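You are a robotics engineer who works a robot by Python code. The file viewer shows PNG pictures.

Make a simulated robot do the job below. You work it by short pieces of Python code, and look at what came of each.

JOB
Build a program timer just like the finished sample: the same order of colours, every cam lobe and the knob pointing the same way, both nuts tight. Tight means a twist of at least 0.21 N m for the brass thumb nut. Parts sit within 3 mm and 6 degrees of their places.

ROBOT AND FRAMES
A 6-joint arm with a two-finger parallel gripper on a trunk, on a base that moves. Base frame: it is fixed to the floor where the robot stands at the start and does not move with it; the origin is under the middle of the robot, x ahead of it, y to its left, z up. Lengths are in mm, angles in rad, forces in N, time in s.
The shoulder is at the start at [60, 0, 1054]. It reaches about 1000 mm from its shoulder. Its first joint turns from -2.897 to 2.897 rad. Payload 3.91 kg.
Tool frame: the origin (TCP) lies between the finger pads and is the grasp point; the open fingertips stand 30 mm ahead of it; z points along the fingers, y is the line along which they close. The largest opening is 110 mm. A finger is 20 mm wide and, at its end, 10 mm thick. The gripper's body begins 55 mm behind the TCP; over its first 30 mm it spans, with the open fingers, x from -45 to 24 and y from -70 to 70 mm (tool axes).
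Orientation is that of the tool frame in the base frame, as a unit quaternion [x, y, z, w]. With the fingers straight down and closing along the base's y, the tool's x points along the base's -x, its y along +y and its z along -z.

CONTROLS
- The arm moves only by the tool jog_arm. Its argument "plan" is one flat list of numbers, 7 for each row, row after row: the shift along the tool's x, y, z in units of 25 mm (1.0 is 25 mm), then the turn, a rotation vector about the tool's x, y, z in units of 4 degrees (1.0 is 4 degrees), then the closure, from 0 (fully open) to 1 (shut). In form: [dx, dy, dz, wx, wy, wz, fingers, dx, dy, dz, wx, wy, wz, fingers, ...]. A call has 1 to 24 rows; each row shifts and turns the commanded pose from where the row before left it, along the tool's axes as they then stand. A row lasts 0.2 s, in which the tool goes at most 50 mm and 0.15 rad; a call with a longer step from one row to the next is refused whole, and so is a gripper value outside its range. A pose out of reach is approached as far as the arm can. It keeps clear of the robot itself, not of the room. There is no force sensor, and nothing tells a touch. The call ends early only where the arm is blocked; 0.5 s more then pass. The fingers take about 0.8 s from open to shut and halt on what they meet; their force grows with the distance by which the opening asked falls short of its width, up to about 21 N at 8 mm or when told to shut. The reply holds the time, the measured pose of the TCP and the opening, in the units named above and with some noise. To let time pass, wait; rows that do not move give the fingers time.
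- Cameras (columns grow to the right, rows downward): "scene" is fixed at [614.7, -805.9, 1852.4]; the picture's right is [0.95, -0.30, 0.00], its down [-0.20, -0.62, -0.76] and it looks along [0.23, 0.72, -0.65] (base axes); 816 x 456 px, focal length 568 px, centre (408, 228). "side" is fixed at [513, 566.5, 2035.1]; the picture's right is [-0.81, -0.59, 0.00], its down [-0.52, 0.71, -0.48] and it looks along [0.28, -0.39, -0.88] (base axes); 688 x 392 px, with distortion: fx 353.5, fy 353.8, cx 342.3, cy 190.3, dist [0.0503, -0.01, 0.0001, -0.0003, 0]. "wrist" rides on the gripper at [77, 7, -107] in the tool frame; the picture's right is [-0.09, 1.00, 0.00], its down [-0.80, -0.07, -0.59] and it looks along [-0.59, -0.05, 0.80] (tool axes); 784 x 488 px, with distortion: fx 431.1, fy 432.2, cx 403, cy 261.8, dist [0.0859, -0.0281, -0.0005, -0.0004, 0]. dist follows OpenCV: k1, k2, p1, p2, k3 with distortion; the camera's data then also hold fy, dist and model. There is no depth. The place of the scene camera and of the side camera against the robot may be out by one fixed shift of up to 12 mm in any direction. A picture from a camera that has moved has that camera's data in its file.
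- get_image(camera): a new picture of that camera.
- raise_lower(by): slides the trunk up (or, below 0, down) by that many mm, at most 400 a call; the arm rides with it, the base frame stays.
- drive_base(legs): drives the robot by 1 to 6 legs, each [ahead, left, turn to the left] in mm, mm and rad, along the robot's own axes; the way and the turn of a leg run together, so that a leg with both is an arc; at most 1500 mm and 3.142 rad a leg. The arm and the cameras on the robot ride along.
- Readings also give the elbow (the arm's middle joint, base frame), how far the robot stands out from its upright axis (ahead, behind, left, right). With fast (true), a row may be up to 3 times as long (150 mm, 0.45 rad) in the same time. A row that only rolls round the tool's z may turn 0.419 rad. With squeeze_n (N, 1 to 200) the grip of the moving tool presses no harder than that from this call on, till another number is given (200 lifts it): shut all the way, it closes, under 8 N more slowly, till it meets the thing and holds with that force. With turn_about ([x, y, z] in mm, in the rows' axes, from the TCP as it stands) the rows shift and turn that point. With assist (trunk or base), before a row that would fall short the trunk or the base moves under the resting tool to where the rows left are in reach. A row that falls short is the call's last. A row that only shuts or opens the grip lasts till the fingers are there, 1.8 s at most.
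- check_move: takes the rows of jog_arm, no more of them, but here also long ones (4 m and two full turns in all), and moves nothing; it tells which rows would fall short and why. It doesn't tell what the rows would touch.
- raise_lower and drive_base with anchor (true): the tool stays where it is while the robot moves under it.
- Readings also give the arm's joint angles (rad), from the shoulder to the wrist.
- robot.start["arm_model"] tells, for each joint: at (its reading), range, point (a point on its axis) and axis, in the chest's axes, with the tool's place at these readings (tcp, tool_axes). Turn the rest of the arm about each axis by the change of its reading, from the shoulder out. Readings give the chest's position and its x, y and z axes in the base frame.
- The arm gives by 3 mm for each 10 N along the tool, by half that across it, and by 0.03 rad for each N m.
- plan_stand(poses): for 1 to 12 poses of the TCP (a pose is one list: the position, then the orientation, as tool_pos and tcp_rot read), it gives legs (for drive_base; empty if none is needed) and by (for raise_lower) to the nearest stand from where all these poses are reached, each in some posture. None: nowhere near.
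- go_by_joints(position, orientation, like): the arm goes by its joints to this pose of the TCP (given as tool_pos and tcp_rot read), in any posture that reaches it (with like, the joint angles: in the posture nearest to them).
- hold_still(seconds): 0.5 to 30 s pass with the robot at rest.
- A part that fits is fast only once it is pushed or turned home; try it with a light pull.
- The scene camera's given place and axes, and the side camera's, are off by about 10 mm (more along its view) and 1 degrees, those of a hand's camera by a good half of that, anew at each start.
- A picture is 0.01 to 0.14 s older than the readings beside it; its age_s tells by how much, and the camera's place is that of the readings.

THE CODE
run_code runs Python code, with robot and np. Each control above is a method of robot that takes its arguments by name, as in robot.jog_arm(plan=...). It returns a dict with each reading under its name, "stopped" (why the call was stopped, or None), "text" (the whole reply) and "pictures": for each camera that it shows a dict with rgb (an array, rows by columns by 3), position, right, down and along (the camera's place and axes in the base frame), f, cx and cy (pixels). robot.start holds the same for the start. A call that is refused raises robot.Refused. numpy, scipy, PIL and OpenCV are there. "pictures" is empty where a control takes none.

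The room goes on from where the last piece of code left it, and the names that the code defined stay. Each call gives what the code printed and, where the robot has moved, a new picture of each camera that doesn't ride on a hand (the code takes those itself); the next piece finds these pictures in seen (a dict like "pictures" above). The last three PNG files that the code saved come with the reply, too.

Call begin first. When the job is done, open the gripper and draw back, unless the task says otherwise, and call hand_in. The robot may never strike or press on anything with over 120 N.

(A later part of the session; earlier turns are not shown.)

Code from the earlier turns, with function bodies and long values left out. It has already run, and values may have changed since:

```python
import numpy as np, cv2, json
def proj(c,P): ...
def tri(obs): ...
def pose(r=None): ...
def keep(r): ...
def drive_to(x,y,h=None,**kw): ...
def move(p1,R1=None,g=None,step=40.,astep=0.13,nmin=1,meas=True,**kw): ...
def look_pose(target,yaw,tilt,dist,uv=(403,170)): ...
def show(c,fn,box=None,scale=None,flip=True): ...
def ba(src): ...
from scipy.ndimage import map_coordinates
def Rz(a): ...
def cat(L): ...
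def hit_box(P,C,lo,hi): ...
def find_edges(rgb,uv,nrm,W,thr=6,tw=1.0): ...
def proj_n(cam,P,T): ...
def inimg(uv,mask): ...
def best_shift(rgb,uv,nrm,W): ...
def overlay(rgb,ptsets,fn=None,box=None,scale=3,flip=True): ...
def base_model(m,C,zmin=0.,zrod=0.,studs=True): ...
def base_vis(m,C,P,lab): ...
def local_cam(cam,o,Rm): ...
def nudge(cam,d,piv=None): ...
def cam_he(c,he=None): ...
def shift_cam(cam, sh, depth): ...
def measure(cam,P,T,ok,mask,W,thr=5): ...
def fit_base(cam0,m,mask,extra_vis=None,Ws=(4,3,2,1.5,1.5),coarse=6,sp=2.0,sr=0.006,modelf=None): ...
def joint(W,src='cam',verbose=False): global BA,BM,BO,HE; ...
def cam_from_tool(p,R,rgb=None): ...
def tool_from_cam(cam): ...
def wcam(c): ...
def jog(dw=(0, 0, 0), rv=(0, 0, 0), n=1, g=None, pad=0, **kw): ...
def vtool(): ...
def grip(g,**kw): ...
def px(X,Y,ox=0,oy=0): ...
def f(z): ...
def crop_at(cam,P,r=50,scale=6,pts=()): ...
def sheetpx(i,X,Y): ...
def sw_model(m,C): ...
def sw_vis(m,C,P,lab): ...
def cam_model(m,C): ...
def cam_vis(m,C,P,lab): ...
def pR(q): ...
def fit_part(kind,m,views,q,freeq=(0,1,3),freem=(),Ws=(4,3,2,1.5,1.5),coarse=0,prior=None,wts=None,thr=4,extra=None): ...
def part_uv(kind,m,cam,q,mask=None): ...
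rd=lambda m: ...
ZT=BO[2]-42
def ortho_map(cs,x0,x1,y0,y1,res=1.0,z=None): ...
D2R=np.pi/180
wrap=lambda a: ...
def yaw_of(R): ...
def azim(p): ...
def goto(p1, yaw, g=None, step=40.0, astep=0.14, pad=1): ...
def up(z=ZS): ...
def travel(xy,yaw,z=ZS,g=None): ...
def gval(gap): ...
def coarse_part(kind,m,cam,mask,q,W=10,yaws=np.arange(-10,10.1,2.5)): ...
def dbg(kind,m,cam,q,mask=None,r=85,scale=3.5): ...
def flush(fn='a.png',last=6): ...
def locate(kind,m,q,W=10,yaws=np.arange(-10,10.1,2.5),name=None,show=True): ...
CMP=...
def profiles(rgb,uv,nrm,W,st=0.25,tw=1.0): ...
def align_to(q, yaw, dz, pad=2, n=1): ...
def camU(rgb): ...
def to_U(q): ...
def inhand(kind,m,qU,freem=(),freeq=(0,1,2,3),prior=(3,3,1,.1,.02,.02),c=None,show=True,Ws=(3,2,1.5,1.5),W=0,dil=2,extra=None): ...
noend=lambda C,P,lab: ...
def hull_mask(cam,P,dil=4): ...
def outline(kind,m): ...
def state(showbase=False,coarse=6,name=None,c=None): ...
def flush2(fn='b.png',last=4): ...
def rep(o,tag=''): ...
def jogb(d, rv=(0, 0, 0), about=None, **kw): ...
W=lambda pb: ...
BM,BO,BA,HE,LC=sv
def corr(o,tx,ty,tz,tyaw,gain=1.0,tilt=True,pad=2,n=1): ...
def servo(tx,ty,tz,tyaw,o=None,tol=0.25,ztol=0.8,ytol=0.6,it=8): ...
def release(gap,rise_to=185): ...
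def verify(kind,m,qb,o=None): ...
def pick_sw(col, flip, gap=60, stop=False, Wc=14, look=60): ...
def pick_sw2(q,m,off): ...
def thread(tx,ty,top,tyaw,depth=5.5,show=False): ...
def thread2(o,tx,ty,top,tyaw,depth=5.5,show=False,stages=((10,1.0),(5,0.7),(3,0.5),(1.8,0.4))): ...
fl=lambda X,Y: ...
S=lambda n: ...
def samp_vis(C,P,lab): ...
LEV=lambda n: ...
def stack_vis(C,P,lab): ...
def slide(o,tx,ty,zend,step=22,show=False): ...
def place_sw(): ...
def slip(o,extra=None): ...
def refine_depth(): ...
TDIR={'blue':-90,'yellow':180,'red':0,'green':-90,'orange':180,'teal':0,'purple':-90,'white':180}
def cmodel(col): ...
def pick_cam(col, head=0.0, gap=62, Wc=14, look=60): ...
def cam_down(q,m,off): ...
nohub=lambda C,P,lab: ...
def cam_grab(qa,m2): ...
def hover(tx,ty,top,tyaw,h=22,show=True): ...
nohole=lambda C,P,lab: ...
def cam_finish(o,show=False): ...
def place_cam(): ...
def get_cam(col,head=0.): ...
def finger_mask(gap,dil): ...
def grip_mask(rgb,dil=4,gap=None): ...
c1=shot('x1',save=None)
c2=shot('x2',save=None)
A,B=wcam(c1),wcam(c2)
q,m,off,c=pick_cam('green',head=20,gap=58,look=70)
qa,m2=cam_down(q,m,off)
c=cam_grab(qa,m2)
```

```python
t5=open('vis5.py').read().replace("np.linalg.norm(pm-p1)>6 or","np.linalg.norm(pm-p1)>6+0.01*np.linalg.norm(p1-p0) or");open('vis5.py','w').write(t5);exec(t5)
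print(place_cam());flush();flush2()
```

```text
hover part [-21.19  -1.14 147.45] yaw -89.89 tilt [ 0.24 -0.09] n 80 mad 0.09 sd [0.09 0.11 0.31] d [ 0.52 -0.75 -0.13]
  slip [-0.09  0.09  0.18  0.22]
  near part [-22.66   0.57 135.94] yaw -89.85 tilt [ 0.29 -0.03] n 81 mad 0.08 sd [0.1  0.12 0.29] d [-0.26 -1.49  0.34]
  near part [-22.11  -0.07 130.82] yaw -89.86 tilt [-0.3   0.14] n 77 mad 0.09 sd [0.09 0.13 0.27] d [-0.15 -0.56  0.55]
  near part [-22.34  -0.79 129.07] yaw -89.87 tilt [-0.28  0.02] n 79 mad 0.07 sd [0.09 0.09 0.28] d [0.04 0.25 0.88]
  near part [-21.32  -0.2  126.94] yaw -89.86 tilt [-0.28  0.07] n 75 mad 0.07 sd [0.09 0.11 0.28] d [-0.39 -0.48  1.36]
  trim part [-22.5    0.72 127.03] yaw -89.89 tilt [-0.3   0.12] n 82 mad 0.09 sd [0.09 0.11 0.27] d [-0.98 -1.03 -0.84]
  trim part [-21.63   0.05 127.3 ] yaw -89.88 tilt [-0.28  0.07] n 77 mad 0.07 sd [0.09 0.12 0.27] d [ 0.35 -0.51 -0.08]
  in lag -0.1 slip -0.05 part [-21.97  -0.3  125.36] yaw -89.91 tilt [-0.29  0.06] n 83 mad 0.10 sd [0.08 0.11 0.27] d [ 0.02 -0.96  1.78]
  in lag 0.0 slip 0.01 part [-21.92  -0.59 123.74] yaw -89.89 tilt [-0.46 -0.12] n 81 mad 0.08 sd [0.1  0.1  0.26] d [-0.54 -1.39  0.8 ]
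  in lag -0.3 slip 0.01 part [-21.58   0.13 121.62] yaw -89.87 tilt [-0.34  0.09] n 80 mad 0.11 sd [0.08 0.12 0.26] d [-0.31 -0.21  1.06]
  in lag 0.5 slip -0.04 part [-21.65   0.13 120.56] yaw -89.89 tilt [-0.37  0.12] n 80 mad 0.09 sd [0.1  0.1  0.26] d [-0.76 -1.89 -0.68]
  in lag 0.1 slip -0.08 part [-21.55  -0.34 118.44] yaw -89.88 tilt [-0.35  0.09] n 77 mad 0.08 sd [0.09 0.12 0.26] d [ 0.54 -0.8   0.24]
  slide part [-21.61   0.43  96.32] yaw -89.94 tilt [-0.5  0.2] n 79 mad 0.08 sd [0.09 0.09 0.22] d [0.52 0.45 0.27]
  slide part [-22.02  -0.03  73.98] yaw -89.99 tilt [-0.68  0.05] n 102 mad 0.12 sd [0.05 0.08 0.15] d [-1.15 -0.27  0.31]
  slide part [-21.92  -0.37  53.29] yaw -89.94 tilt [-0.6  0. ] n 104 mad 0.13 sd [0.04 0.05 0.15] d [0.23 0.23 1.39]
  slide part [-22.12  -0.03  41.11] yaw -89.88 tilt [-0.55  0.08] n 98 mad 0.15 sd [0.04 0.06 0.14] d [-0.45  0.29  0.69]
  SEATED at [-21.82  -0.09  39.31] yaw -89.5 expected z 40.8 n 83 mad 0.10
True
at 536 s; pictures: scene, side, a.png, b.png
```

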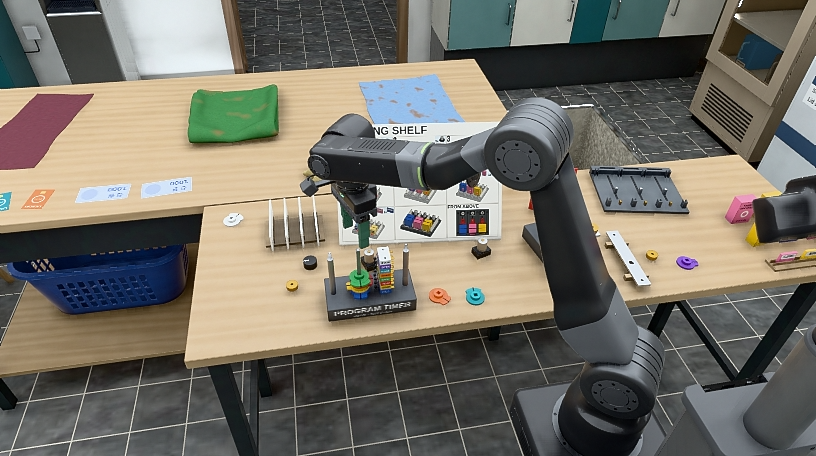

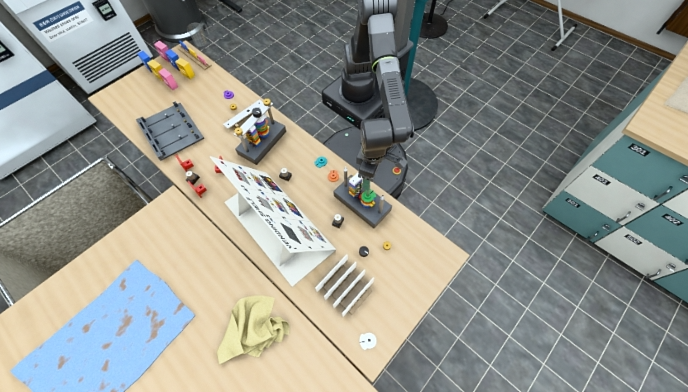

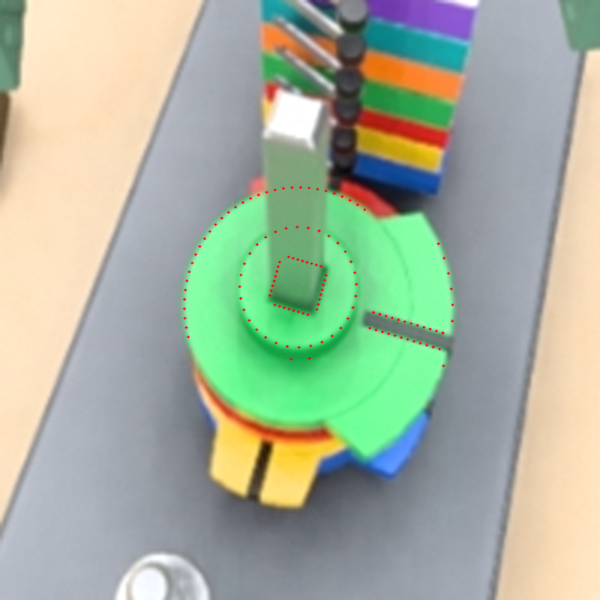

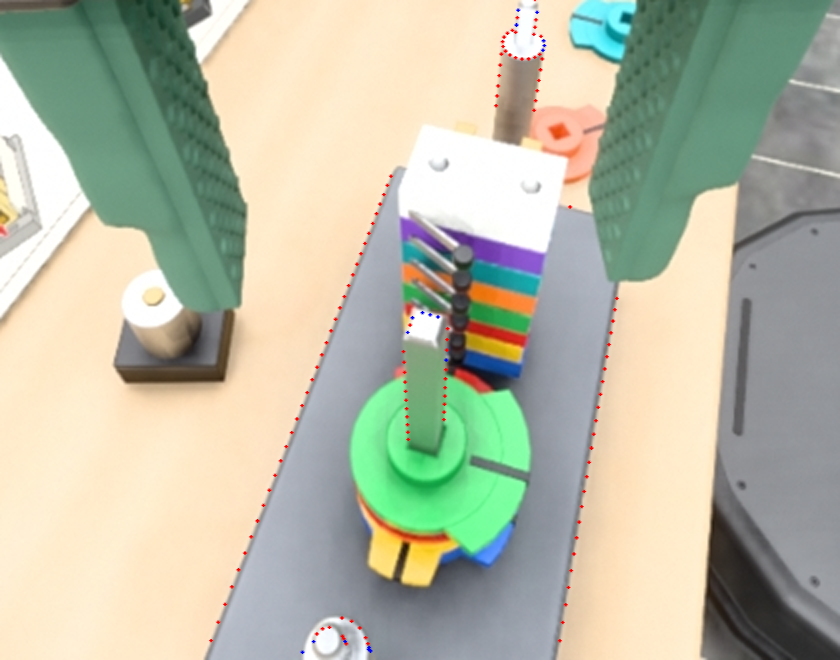

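```python
def lobe_angle(o,n,tdir,r0=20,r1=29,W=6):
    # angle of the dark line on level n, by darkest path; the centre is taken as the shaft
    cam=o['cam'];g=cam['rgb'].astype(np.float32).max(2);z=LEV(n)+4.0;rs=np.linspace(r0,r1,12);angs=np.arange(-14,14.01,.25);sc=[]
    for a in angs:
        an=(tdir+a)*D2R
        P=np.array([[-22+r*np.cos(an)-t*np.sin(an),r*np.sin(an)+t*np.cos(an),z] for r in rs for t in(-1.2,-.6,0,.6,1.2)]);uv=proj(cam,P)
        sc.append(map_coordinates(g,[uv[:,1],uv[:,0]],order=1).mean())
    sc=np.array(sc);j=sc.argmin();lvl=sc.min()+0.5*(np.median(sc)-sc.min());w=np.maximum(lvl-sc,0)*(abs(angs-angs[j])<5)
    return (angs*w).sum()/w.sum(),sc.min(),np.median(sc)
def side_view(head,tilt,dist,tgt=(-22,0,50),uv=(403,170)):
    pp,RR=look_pose(W(tgt),BA+head*D2R,tilt,dist,uv)
    tips=[Rz(BA).T@(pp+RR.apply([0,sg*65,30])-BO) for sg in(1,-1)];print('tips',tips[0],tips[1])
    up(1100);p,R=pose();goto([pp[0],pp[1],max(1100,pp[2])],BA+head*D2R,g=0.);move([pp[0],pp[1],max(1100,pp[2])],RR);move(pp,RR,step=25);keep(robot.hold_still(seconds=.5))
    o=state();rep(o);return o
o=side_view(90,0.25,250)
ORDER=['blue','yellow','red','green','orange','teal','purple','white']
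for n,col in enumerate(ORDER[:4]): print(col,lobe_angle(o,n,TDIR[col],r0=23))
pts=[[-22+r*np.cos(TDIR[col]*D2R),r*np.sin(TDIR[col]*D2R),LEV(n)+4] for n,col in enumerate(ORDER[:4]) for r in(24,27,30)]
overlay(o['c']['rgb'],[(proj(o['cam'],pts),(255,255,255))],'a.png',box=(250,40,560,300),scale=4);None
```

```text
tips [-89.02 -47.97 131.08] [ 40.98 -47.97 131.08]
 part [-23.49 -56.28 159.2 ] yaw 0.00 tilt 0.0 n 166 mad 0.18 sd [0.06 0.13 0.11] d [-0.23 -0.59 -0.13]
blue (np.float64(-3.5538140513062864), np.float32(92.639305), np.float32(219.8327))
yellow (np.float64(-0.13215149465971335), np.float32(163.05275), np.float32(227.61646))
red (np.float64(-0.3301921431832077), np.float32(105.37805), np.float32(191.44913))
green (np.float64(-0.41203771640242165), np.float32(134.1687), np.float32(244.68883))
at 542 s; pictures: scene, side, a.png
```

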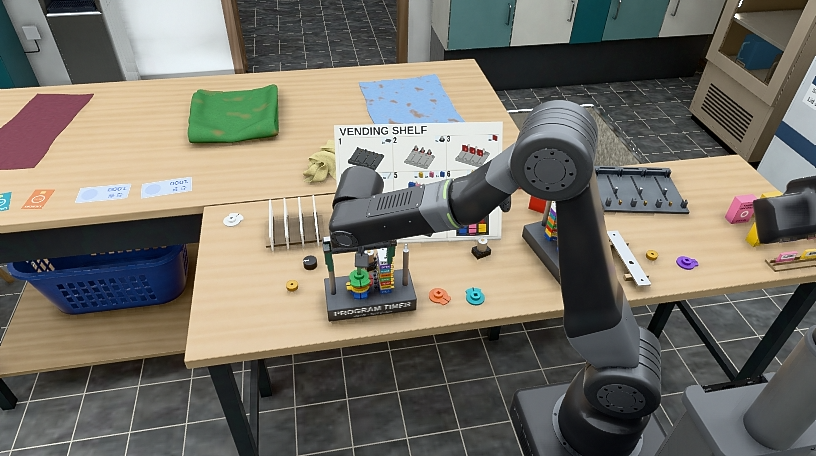

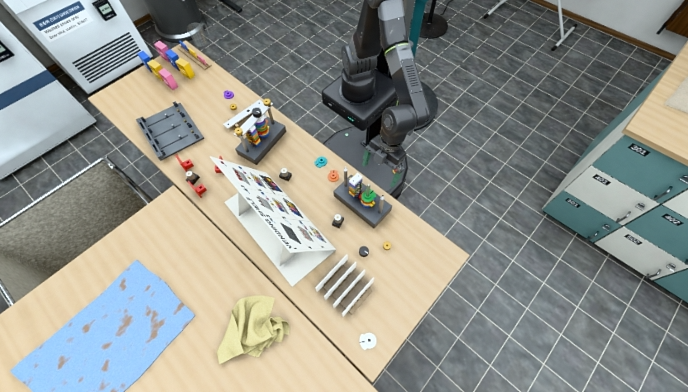

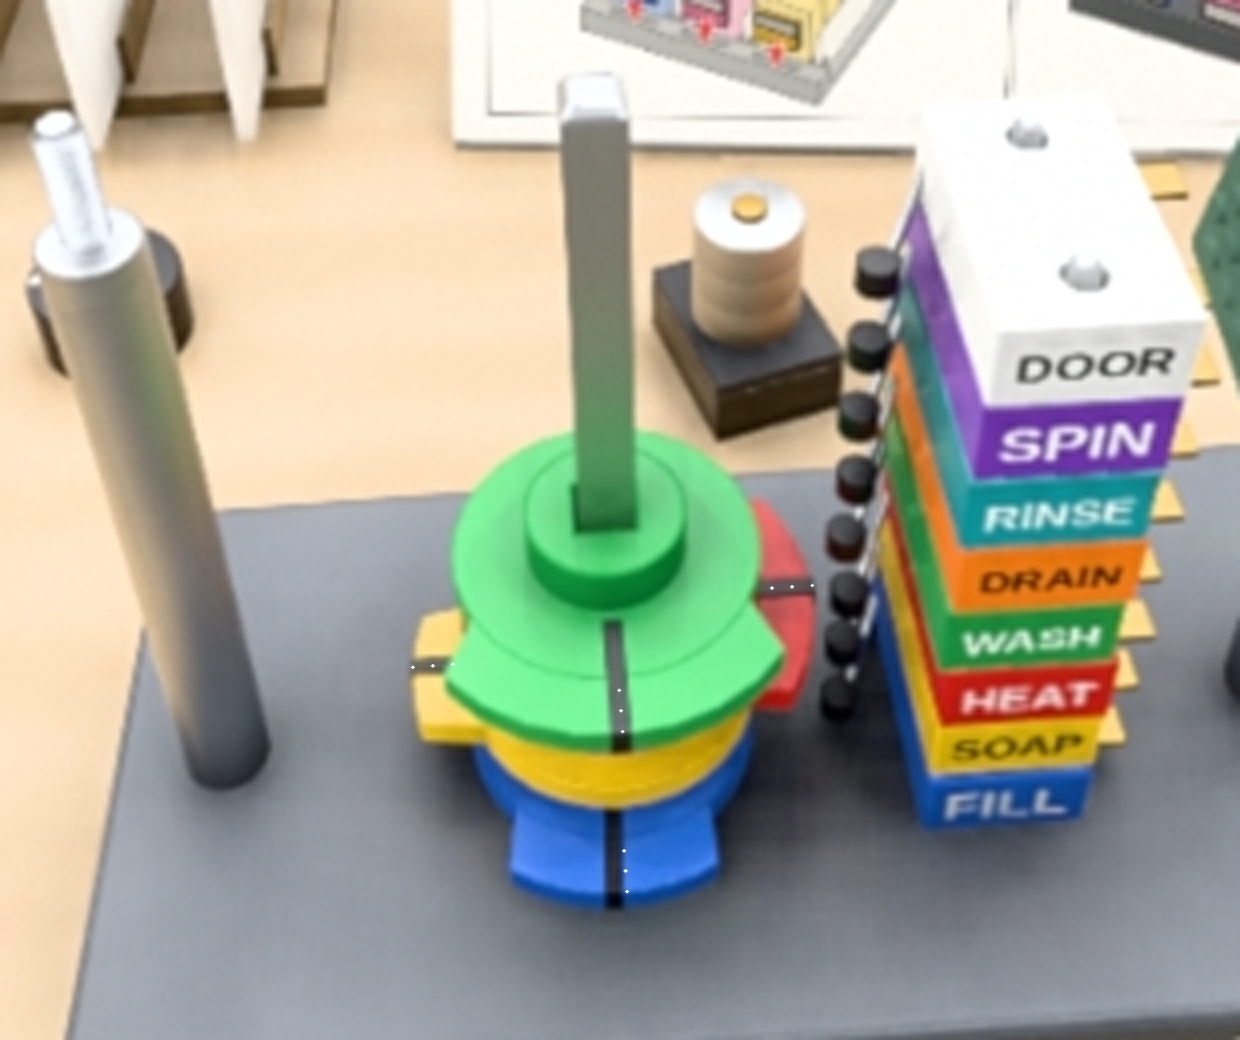

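```python
q,m,off,c=pick_cam('orange',head=28,look=70);print(np.degrees(yaw_of(pose()[1])-BA))
qa,m2=cam_down(q,m,off);c=cam_grab(qa,m2)
flush();show(c,'b.png')
```

```text
part [968.21  18.61 852.03] -58.49 n 132 mad 0.13 sd [0.18 0.11 0.47] in tool [ -0.03  -0.39 102.97]
-200.10589507535528
  part [969.04  18.79 850.24] -58.74 n 135 mad 0.17 sd [0.14 0.1  0.3 ] in tool [-0.53 -0.35 51.66]
  part [968.32  19.53 852.02] -58.42 n 144 mad 0.22 sd [0.14 0.1  0.25] in tool [-0.15  0.65 35.88]
  in hand [  0.37   0.63 -36.18] [152.05   0.     0.  ] {'rh': 11.08, 'w': 4.4} n 144 mad 0.22 sd [0.17 0.04 0.26]
  gap 21.5
  in hand [  0.06   0.03 -36.18] [152.09   0.     0.  ] {'w': 4.27} n 96 mad 0.26 sd [0.04 0.04 0.  ]
  in hand [  0.59   0.01 -37.1 ] [152.11   0.     0.  ] {} n 96 mad 0.22 sd [0.19 0.04 0.32]
at 552 s; pictures: scene, side, a.png, b.png
```

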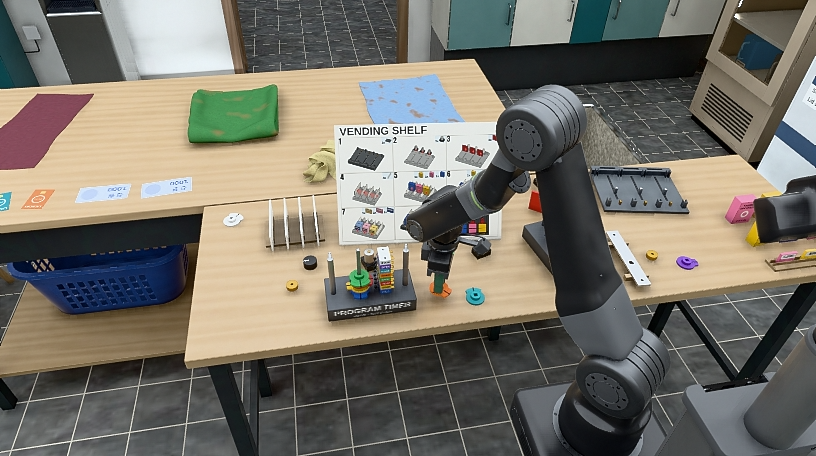

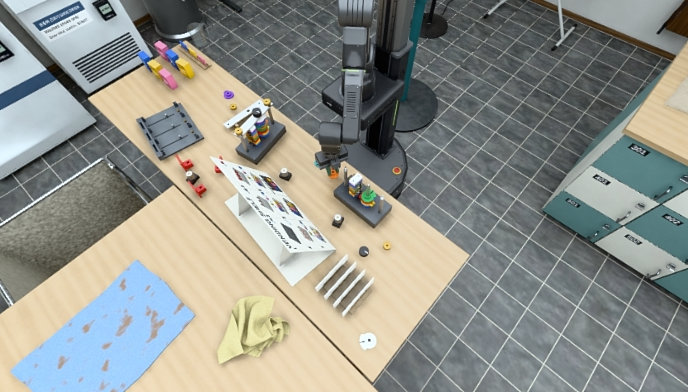

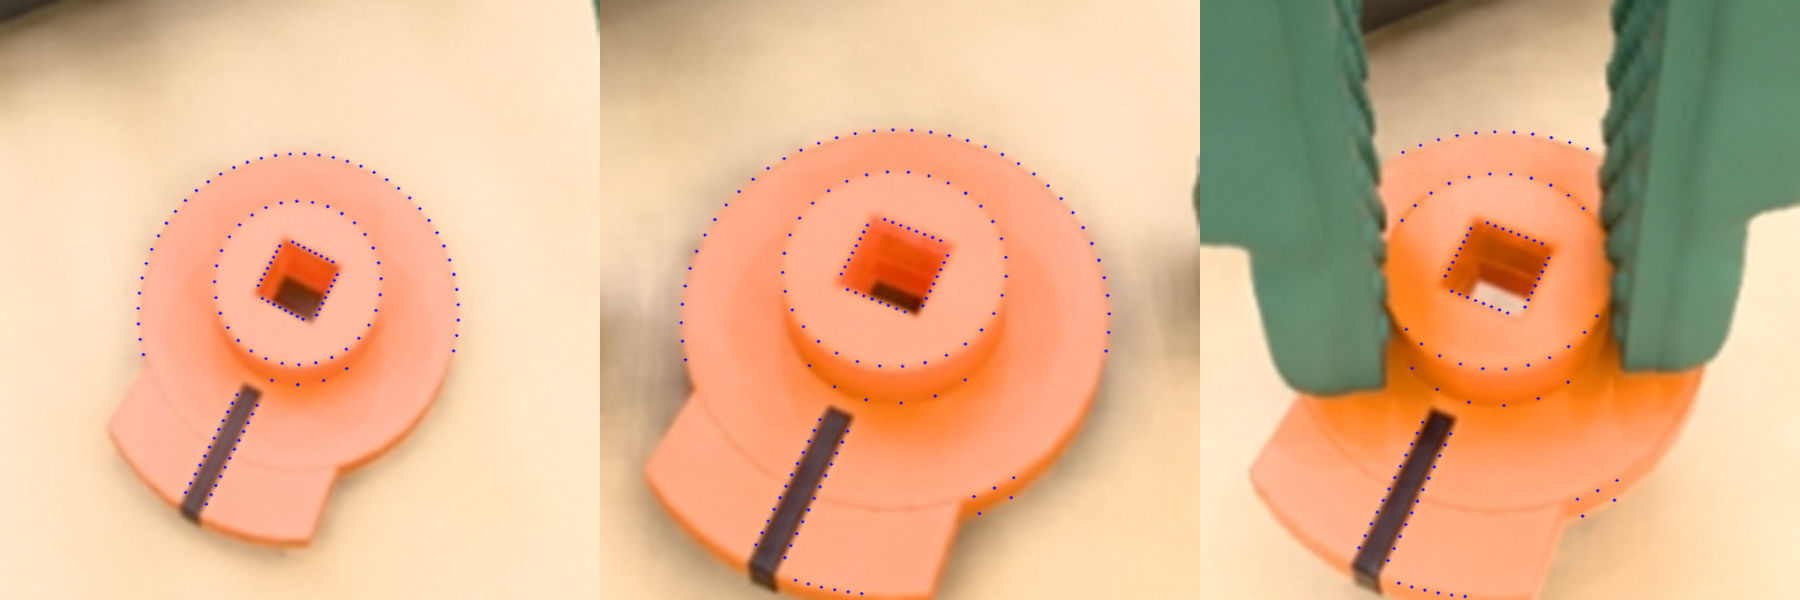

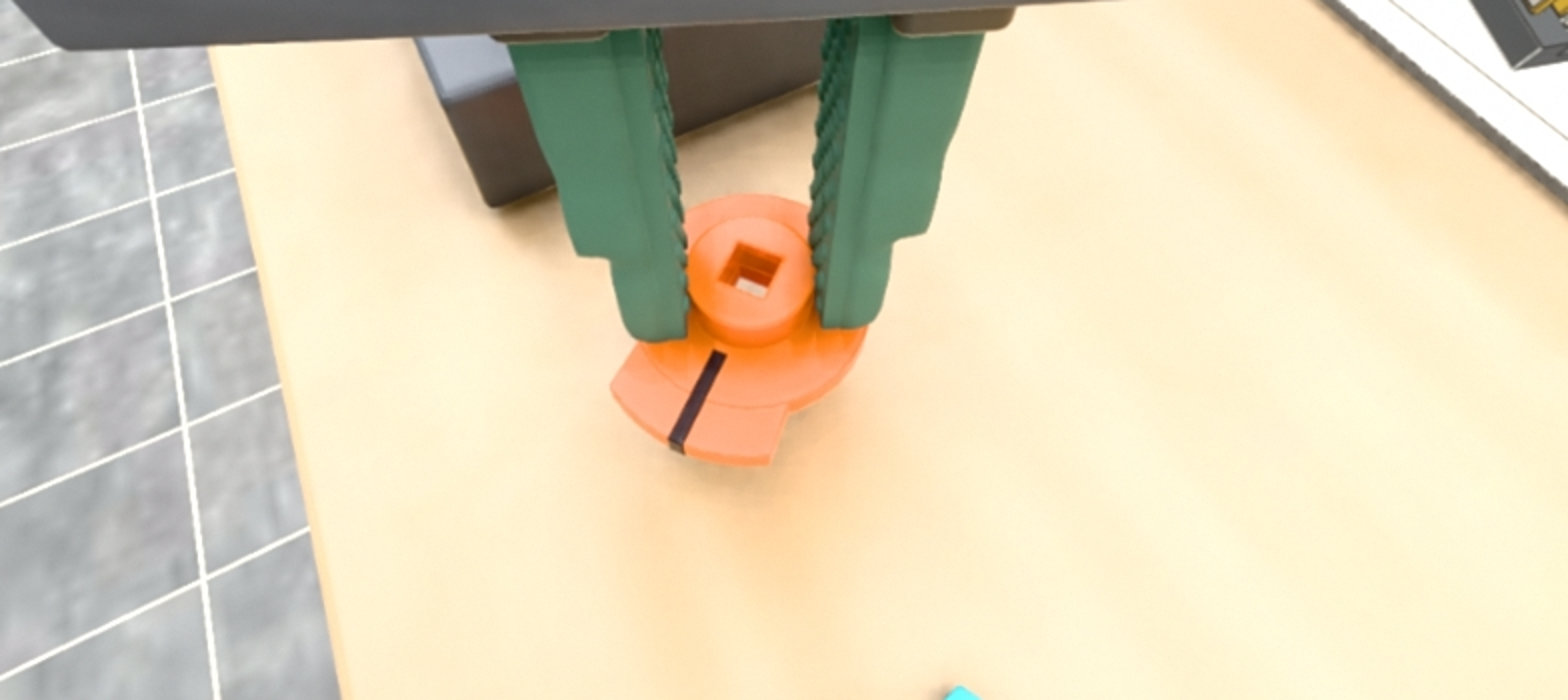

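```python
ok=place_cam();print(ok)
if ok: c=get_cam('teal',head=18)
flush();flush2()
```

```text
hover part [-22.36   0.45 146.94] yaw -179.97 tilt [ 0.17 -0.13] n 80 mad 0.10 sd [0.08 0.11 0.33] d [-0.12 -0.15  0.65]
  slip [-0.03  0.   -0.07  0.23]
  near part [-22.1    0.25 136.04] yaw -179.95 tilt [ 0.23 -0.19] n 83 mad 0.09 sd [0.08 0.11 0.32] d [-0.93  0.21 -0.66]
  near part [-22.24   0.37 130.72] yaw -179.96 tilt [ 0.17 -0.15] n 86 mad 0.10 sd [0.09 0.13 0.3 ] d [-0.82 -1.26  0.34]
  near part [-22.61   0.21 128.44] yaw -179.97 tilt [ 0.16 -0.16] n 86 mad 0.11 sd [0.07 0.11 0.29] d [0.26 0.08 0.46]
  near part [-21.83   0.56 127.47] yaw -179.99 tilt [ 0.07 -0.18] n 84 mad 0.09 sd [0.08 0.1  0.29] d [-0.39  0.06  1.13]
  trim part [-21.84   0.07 127.3 ] yaw -179.95 tilt [ 0.25 -0.15] n 83 mad 0.08 sd [0.06 0.12 0.28] d [-0.14  0.1   1.28]
  in lag 0.2 slip -0.05 part [-22.2   -0.32 125.7 ] yaw -179.96 tilt [ 0.18 -0.18] n 87 mad 0.11 sd [0.08 0.1  0.28] d [-0.33 -0.66  0.01]
  in lag -0.1 slip -0.02 part [-22.19  -0.47 123.64] yaw 179.62 tilt [ 0.1  -0.23] n 83 mad 0.10 sd [0.09 0.12 0.28] d [-1.28 -0.12  1.5 ]
  in lag -0.4 slip -0.03 part [-21.97   0.46 121.49] yaw 179.55 tilt [ 0.11 -0.02] n 85 mad 0.09 sd [0.07 0.11 0.27] d [-0.54  1.18  0.43]
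  in lag -0.4 slip -0.08 part [-22.55  -0.39 119.66] yaw 179.56 tilt [-0.02 -0.25] n 86 mad 0.13 sd [0.06 0.08 0.26] d [-0.75  0.44 -0.13]
  in lag -0.2 slip -0.02 part [-22.07  -0.08 118.08] yaw 179.57 tilt [ 0.13 -0.08] n 85 mad 0.07 sd [0.07 0.1  0.27] d [-0.15  0.14  1.26]
  slide part [-22.33  -0.22  96.42] yaw 179.58 tilt [ 0.   -0.19] n 101 mad 0.13 sd [0.04 0.09 0.21] d [-1.11  0.1   0.11]
  slide part [-22.27   0.14  74.29] yaw 179.53 tilt [-0.05 -0.19] n 106 mad 0.16 sd [0.04 0.07 0.15] d [-1.14 -0.71  0.5 ]
  slide part [-22.6   -0.06  55.09] yaw 179.55 tilt [ 0.  -0.2] n 110 mad 0.15 sd [0.04 0.06 0.15] d [-0.3  -0.59  0.18]
  SEATED at [-22.32  -0.01  54.83] yaw 179.4 expected z 53.8 n 86 mad 0.21
True
  part [1050.05  -11.71  852.21] 78.53 n 123 mad 0.23 sd [0.07 0.18 0.42] in tool [ 1.48 -1.35 94.5 ]
  part [1049.4   -10.97  850.27] 78.19 n 140 mad 0.24 sd [0.04 0.1  0.2 ] in tool [-0.62  0.39 50.72]
  part [1049.41  -11.85  850.68] 78.14 n 142 mad 0.22 sd [0.04 0.09 0.16] in tool [-0.1   0.49 35.92]
  in hand [  0.06   0.4  -35.85] [-17.84   0.     0.  ] {'rh': 11.13, 'w': 4.52} n 143 mad 0.24 sd [0.1  0.03 0.19]
  gap 22.0
  in hand [  0.11   0.01 -35.85] [-17.79   0.     0.  ] {'w': 4.52} n 96 mad 0.18 sd [0.04 0.04 0.  ]
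  in hand [  0.24   0.01 -36.13] [-17.79   0.     0.  ] {} n 96 mad 0.19 sd [0.16 0.05 0.32]
at 583 s; pictures: scene, side, a.png, b.png
```

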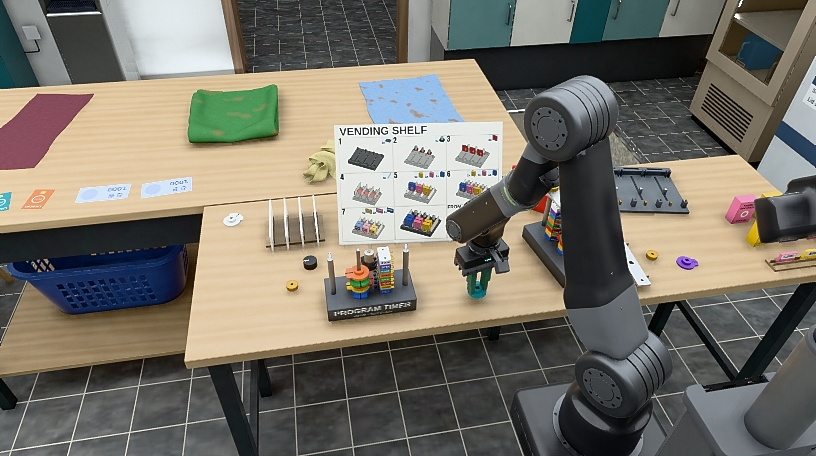

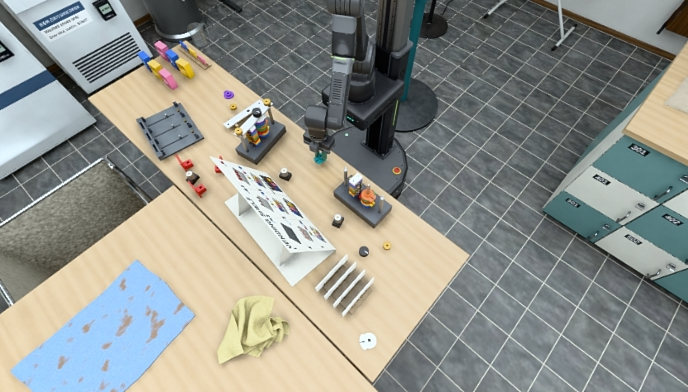

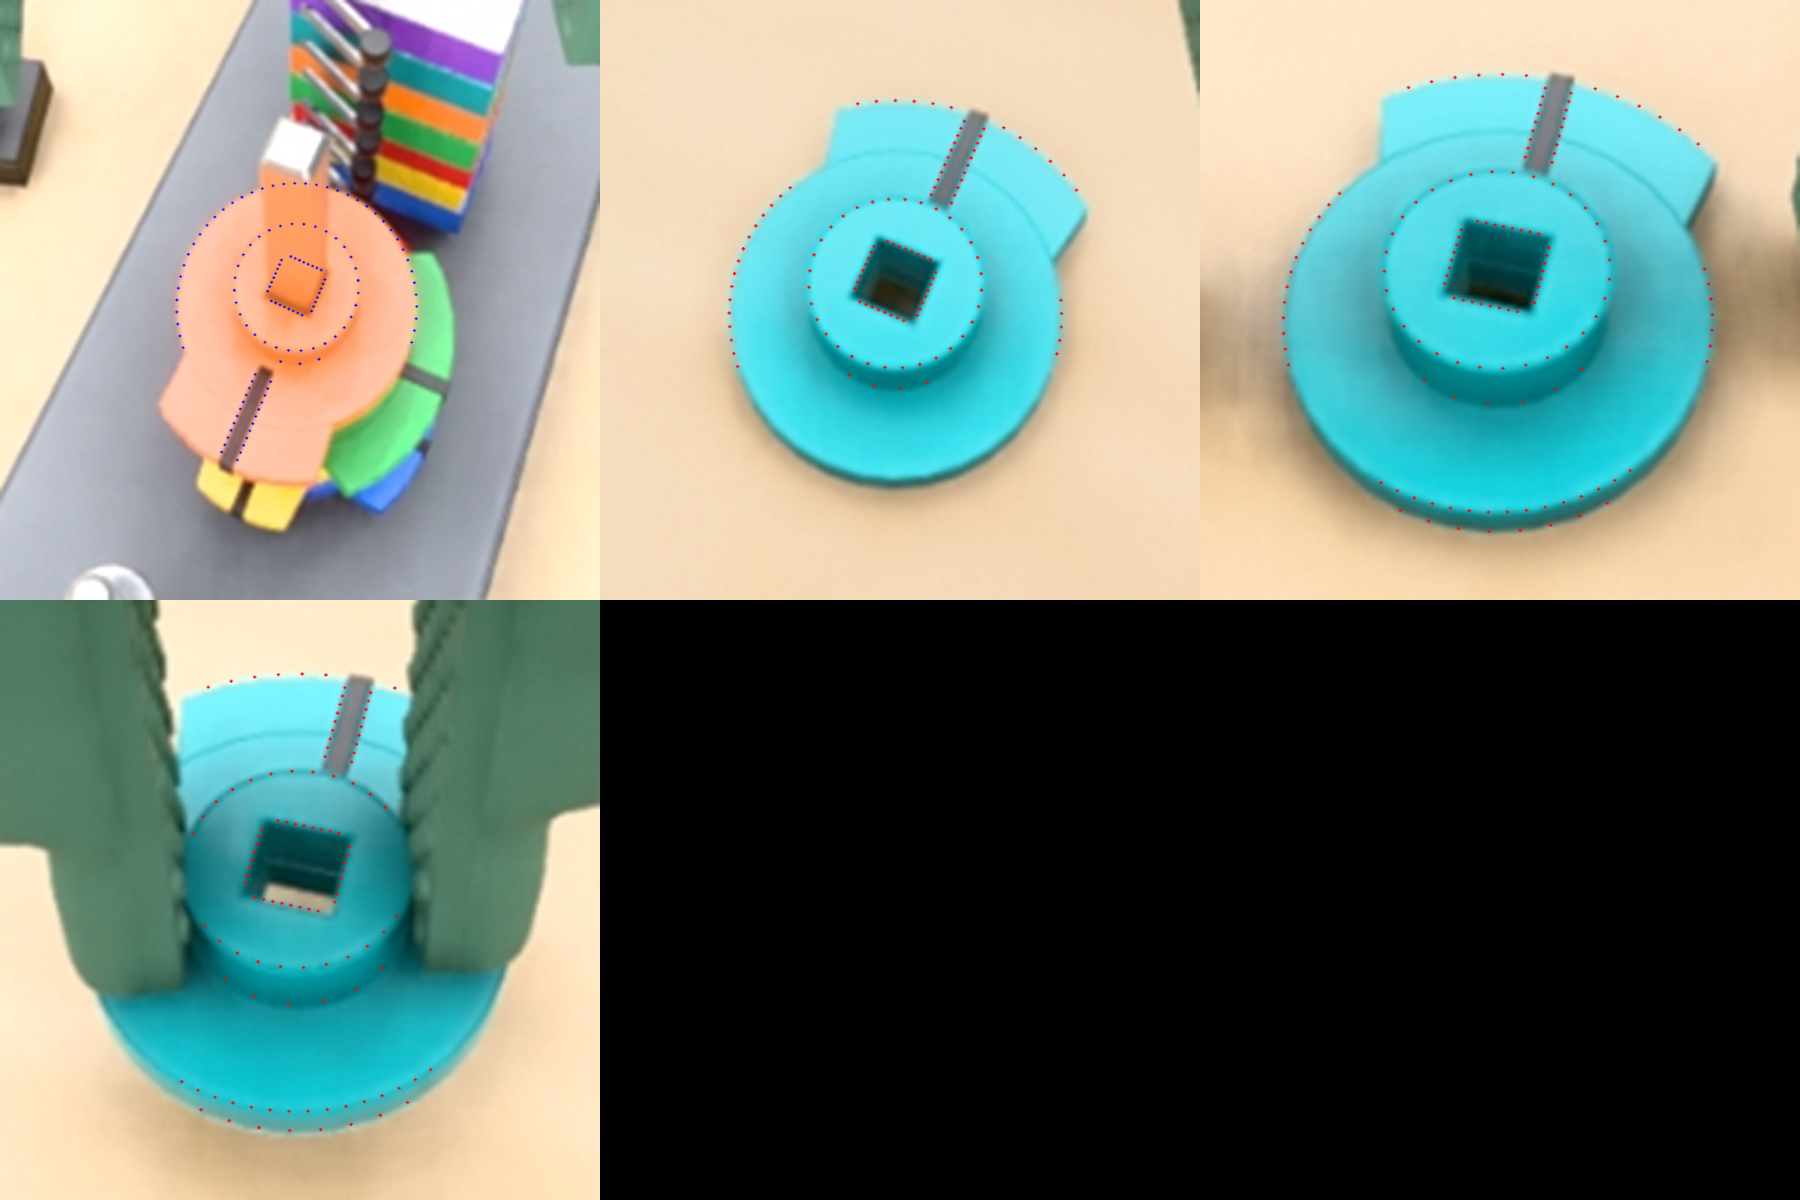

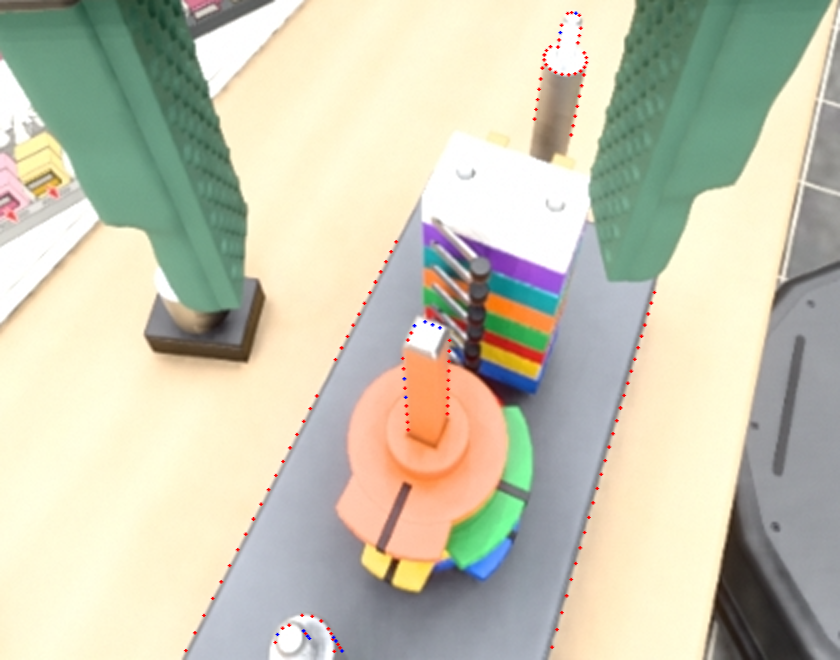

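```python
ok=place_cam();print(ok)
if ok: c=get_cam('purple',head=20)
flush();flush2()
```

```text
hover part [-22.65  -0.81 148.28] yaw 0.40 tilt [-0.29  0.13] n 72 mad 0.09 sd [0.12 0.12 0.35] d [-0.73  0.34  0.32]
  slip [-0.12  0.03  0.03  0.31]
  near part [-20.46  -0.24 135.55] yaw -0.08 tilt [ 0.01 -0.44] n 65 mad 0.08 sd [0.12 0.12 0.32] d [ 1.67 -1.93  0.07]
  near part [-23.18   0.66 130.05] yaw -0.11 tilt [0.08 0.31] n 75 mad 0.08 sd [0.11 0.11 0.31] d [-0.66  0.88 -0.32]
  near part [-22.33   0.05 129.38] yaw -0.09 tilt [0.   0.26] n 73 mad 0.09 sd [0.11 0.11 0.3 ] d [-0.15 -0.75 -1.16]
  near part [-21.78  -0.03 126.85] yaw -0.08 tilt [0.05 0.11] n 69 mad 0.06 sd [0.11 0.11 0.3 ] d [ 0.47 -0.66  0.89]
  in lag -0.1 slip -0.07 part [-21.12   0.9  124.92] yaw -0.08 tilt [0.01 0.31] n 66 mad 0.09 sd [0.11 0.11 0.3 ] d [0.57 0.72 0.18]
  in lag 0.2 slip -0.04 part [-21.47  -0.06 123.41] yaw -0.07 tilt [-0.04  0.19] n 70 mad 0.09 sd [0.1  0.13 0.3 ] d [-0.66 -1.11  0.45]
  in lag -0.1 slip 0.03 part [-21.51  -0.1  121.37] yaw -0.09 tilt [-0.16  0.14] n 69 mad 0.09 sd [0.12 0.12 0.29] d [ 0.97 -0.71 -0.39]
  in lag 1.0 slip -0.00 part [-21.52  -0.01 120.61] yaw -0.09 tilt [-0.17  0.1 ] n 68 mad 0.09 sd [0.1  0.11 0.3 ] d [0.14 0.49 0.26]
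  in lag -0.0 slip 0.04 part [-21.54   0.29 117.83] yaw -0.08 tilt [-0.2  0.3] n 72 mad 0.08 sd [0.1  0.13 0.29] d [ 0.57  0.39 -0.02]
  slide part [-21.64   0.4   97.12] yaw -0.10 tilt [0.04 0.33] n 76 mad 0.11 sd [0.12 0.12 0.29] d [ 0.06  0.57 -0.51]
  slide part [-22.29  -0.2   74.57] yaw -0.17 tilt [0.21 0.07] n 98 mad 0.22 sd [0.06 0.07 0.19] d [-1.1  -0.4  -0.42]
  slide part [-22.26  -0.5   66.89] yaw -0.16 tilt [0.09 0.06] n 98 mad 0.19 sd [0.06 0.06 0.2 ] d [-1.31 -0.54 -0.16]
  SEATED at [-21.34   0.24  64.19] yaw -0.7 expected z 66.8 n 60 mad 0.21
True
  part [1605.36  -57.82  851.15] -13.38 n 132 mad 0.13 sd [0.04 0.14 0.32] in tool [ 3.28  0.26 93.85]
  part [1603.53  -56.85  851.26] -13.57 n 149 mad 0.21 sd [0.03 0.1  0.18] in tool [-1.61  0.58 51.83]
  part [1604.23  -57.4   850.62] -13.69 n 151 mad 0.22 sd [0.03 0.09 0.15] in tool [ 0.16 -0.61 36.38]
  in hand [ -0.14  -0.6  -36.4 ] [-109.86    0.      0.  ] {'rh': 11.15, 'w': 4.45} n 151 mad 0.17 sd [0.09 0.03 0.15]
  gap 21.9
  in hand [  0.18   0.05 -36.4 ] [-110.41    0.      0.  ] {'w': 4.51} n 94 mad 0.27 sd [0.04 0.04 0.  ]
  in hand [  0.43   0.04 -36.94] [-110.36    0.      0.  ] {} n 94 mad 0.26 sd [0.13 0.05 0.26]
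at 614 s; pictures: scene, side, a.png, b.png
```

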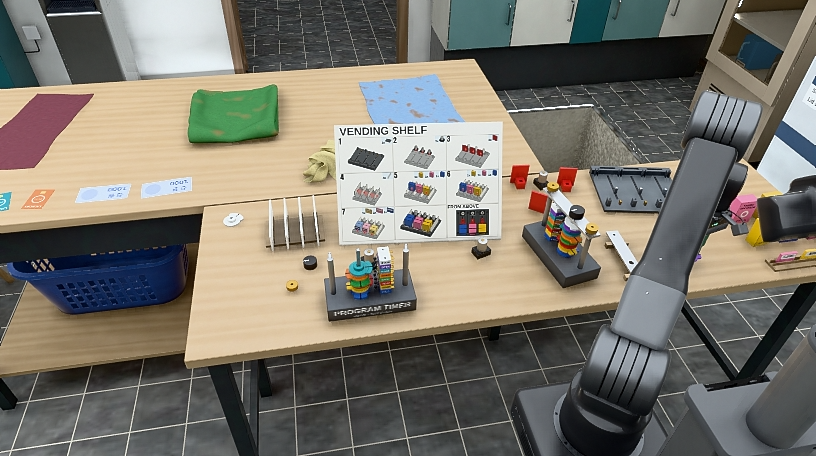

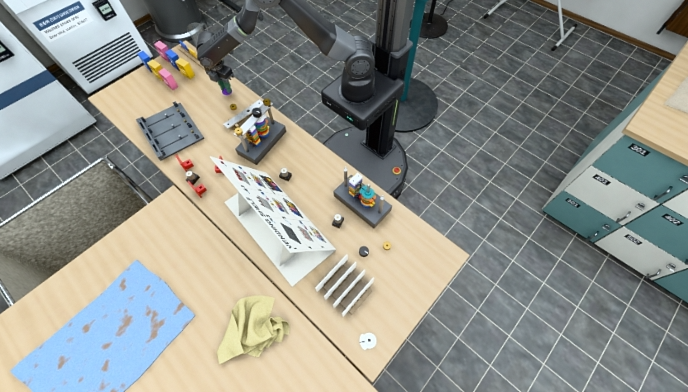

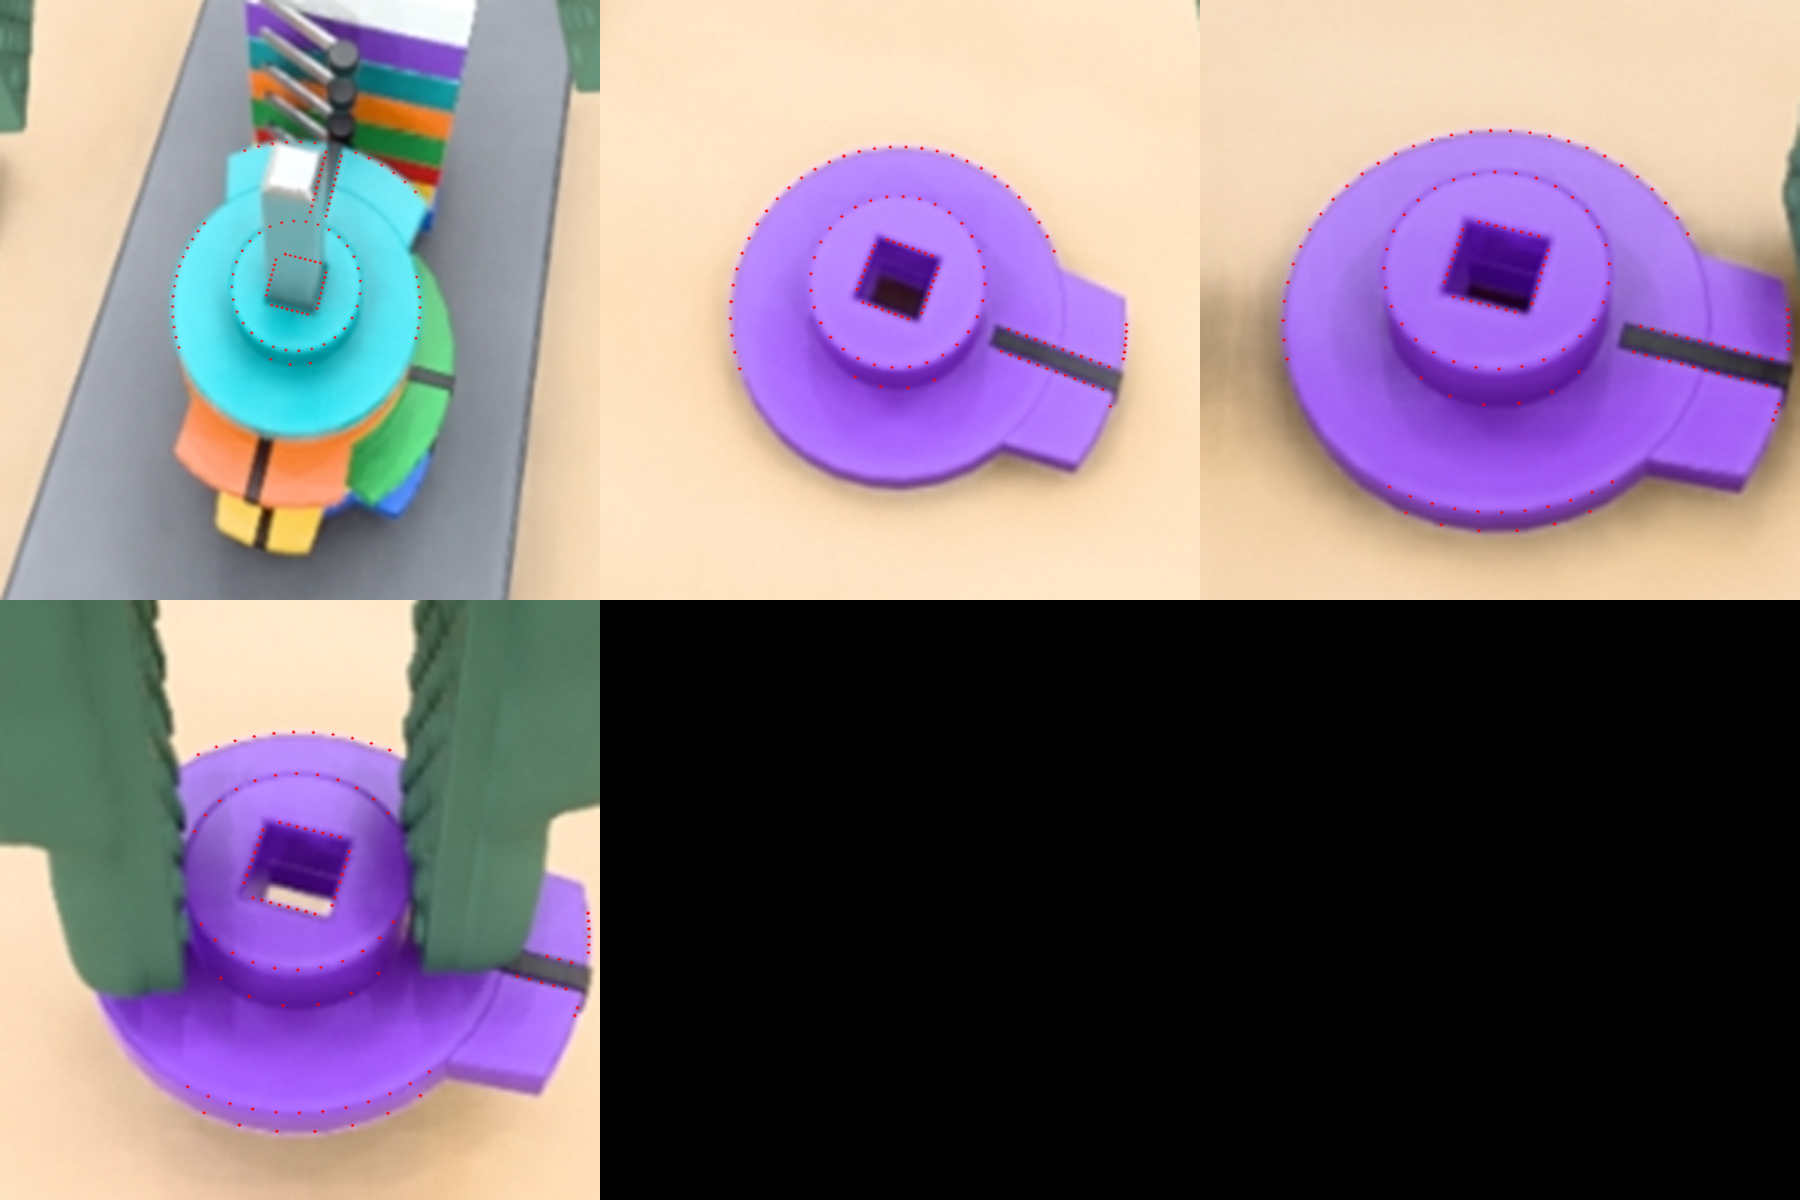

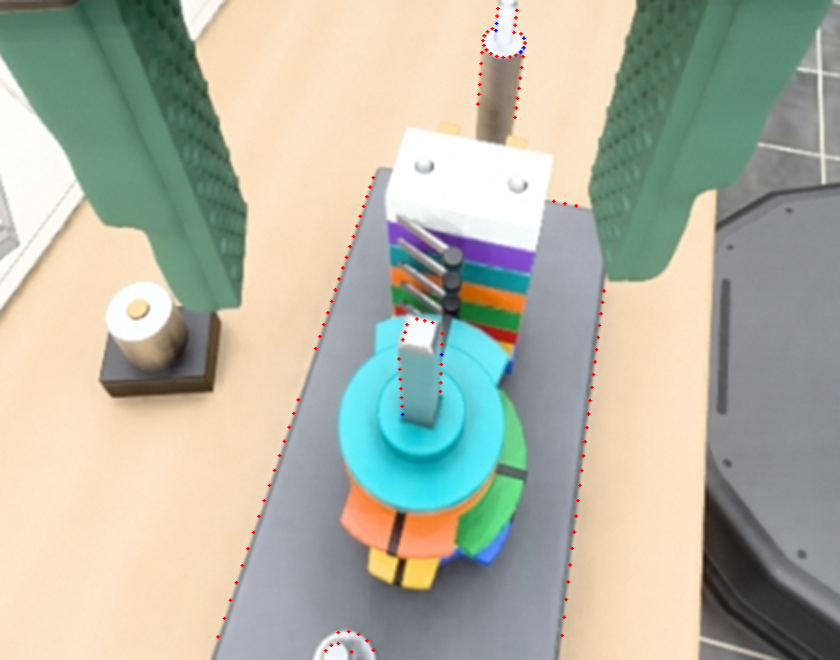

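```python
for fn in('vis8.py','vis11.py'):
    t_=open(fn).read().replace("['n']>60","['n']>42");open(fn,'w').write(t_)
t8=open('vis8.py').read();exec(t8[t8.index('def thread('):t8.index('def place_sw')]);exec(open('vis11.py').read())
ok=place_cam();print(ok)
if ok:
    up(1110);drive_to(640,-372)
    q,m,off,c=pick_cam('white',head=25,look=60);show(c,'c.png')
flush();flush2()
```

```text
hover part [-22.51  -1.09 147.37] yaw -89.96 tilt [-0.19 -0.22] n 67 mad 0.12 sd [0.12 0.13 0.35] d [-0.05 -1.85  0.24]
  slip [-0.13  0.02  0.48  0.26]
  near part [-21.93   0.44 135.22] yaw -89.95 tilt [-0.23 -0.22] n 66 mad 0.10 sd [0.12 0.11 0.32] d [-1.06 -1.07 -0.09]
  near part [-21.56   0.52 130.39] yaw -89.94 tilt [0.64 0.69] n 65 mad 0.08 sd [0.12 0.12 0.34] d [ 1.41 -0.6  -0.32]
  near part [-22.61  -0.09 128.53] yaw -89.95 tilt [0.47 0.55] n 74 mad 0.09 sd [0.08 0.13 0.3 ] d [ 0.53 -0.92  0.58]
  near part [-20.04   0.6  127.46] yaw -89.96 tilt [0.84 0.66] n 61 mad 0.10 sd [0.13 0.12 0.31] d [0.18 0.79 0.78]
  trim part [-23.43  -0.45 127.61] yaw -89.91 tilt [0.3  0.32] n 77 mad 0.10 sd [0.1  0.11 0.3 ] d [-1.44 -1.    0.42]
  trim part [-21.86   0.37 127.74] yaw -89.95 tilt [0.51 0.47] n 71 mad 0.10 sd [0.09 0.1  0.3 ] d [-0.28 -1.01  0.67]
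  in lag 0.0 slip -0.08 part [-22.35   0.39 125.99] yaw -89.97 tilt [0.42 0.62] n 76 mad 0.09 sd [0.09 0.1  0.29] d [-0.49 -0.43  0.56]
  in lag -0.0 slip -0.04 part [-21.85   0.14 124.12] yaw -89.91 tilt [0.44 0.51] n 70 mad 0.07 sd [0.1  0.1  0.29] d [0.58 0.25 0.04]
  in lag 0.8 slip 0.01 part [-21.79  -0.32 123.11] yaw -89.96 tilt [0.46 0.5 ] n 75 mad 0.12 sd [0.09 0.11 0.29] d [ 0.43 -0.25  0.42]
  in lag 0.2 slip -0.08 part [-21.83   0.23 120.75] yaw -89.93 tilt [0.47 0.58] n 78 mad 0.12 sd [0.08 0.12 0.28] d [ 0.7  -0.49 -0.15]
  in lag 0.1 slip -0.06 part [-21.84   0.35 118.88] yaw -89.94 tilt [0.44 0.61] n 77 mad 0.11 sd [0.09 0.11 0.28] d [ 0.26 -1.03  0.59]
  slide part [-22.15  -0.39  96.5 ] yaw -89.96 tilt [0.6 0.4] n 84 mad 0.12 sd [0.07 0.08 0.26] d [-0.93 -0.18  0.37]
  slide part [-22.42  -0.06  81.09] yaw -89.95 tilt [0.25 0.46] n 99 mad 0.12 sd [0.05 0.08 0.15] d [-0.46 -1.18 -0.01]
  SEATED at [-21.9   -0.08  78.29] yaw -90.2 expected z 79.8 n 89 mad 0.14
True
base [ 636.6  -367.9     1.44]
  part [532.12 430.44 852.7 ] 46.36 n 101 mad 0.24 sd [0.09 0.19 0.41] in tool [-1.54  3.77 93.57]
at 649 s; pictures: scene, side, c.png, a.png, b.png
```

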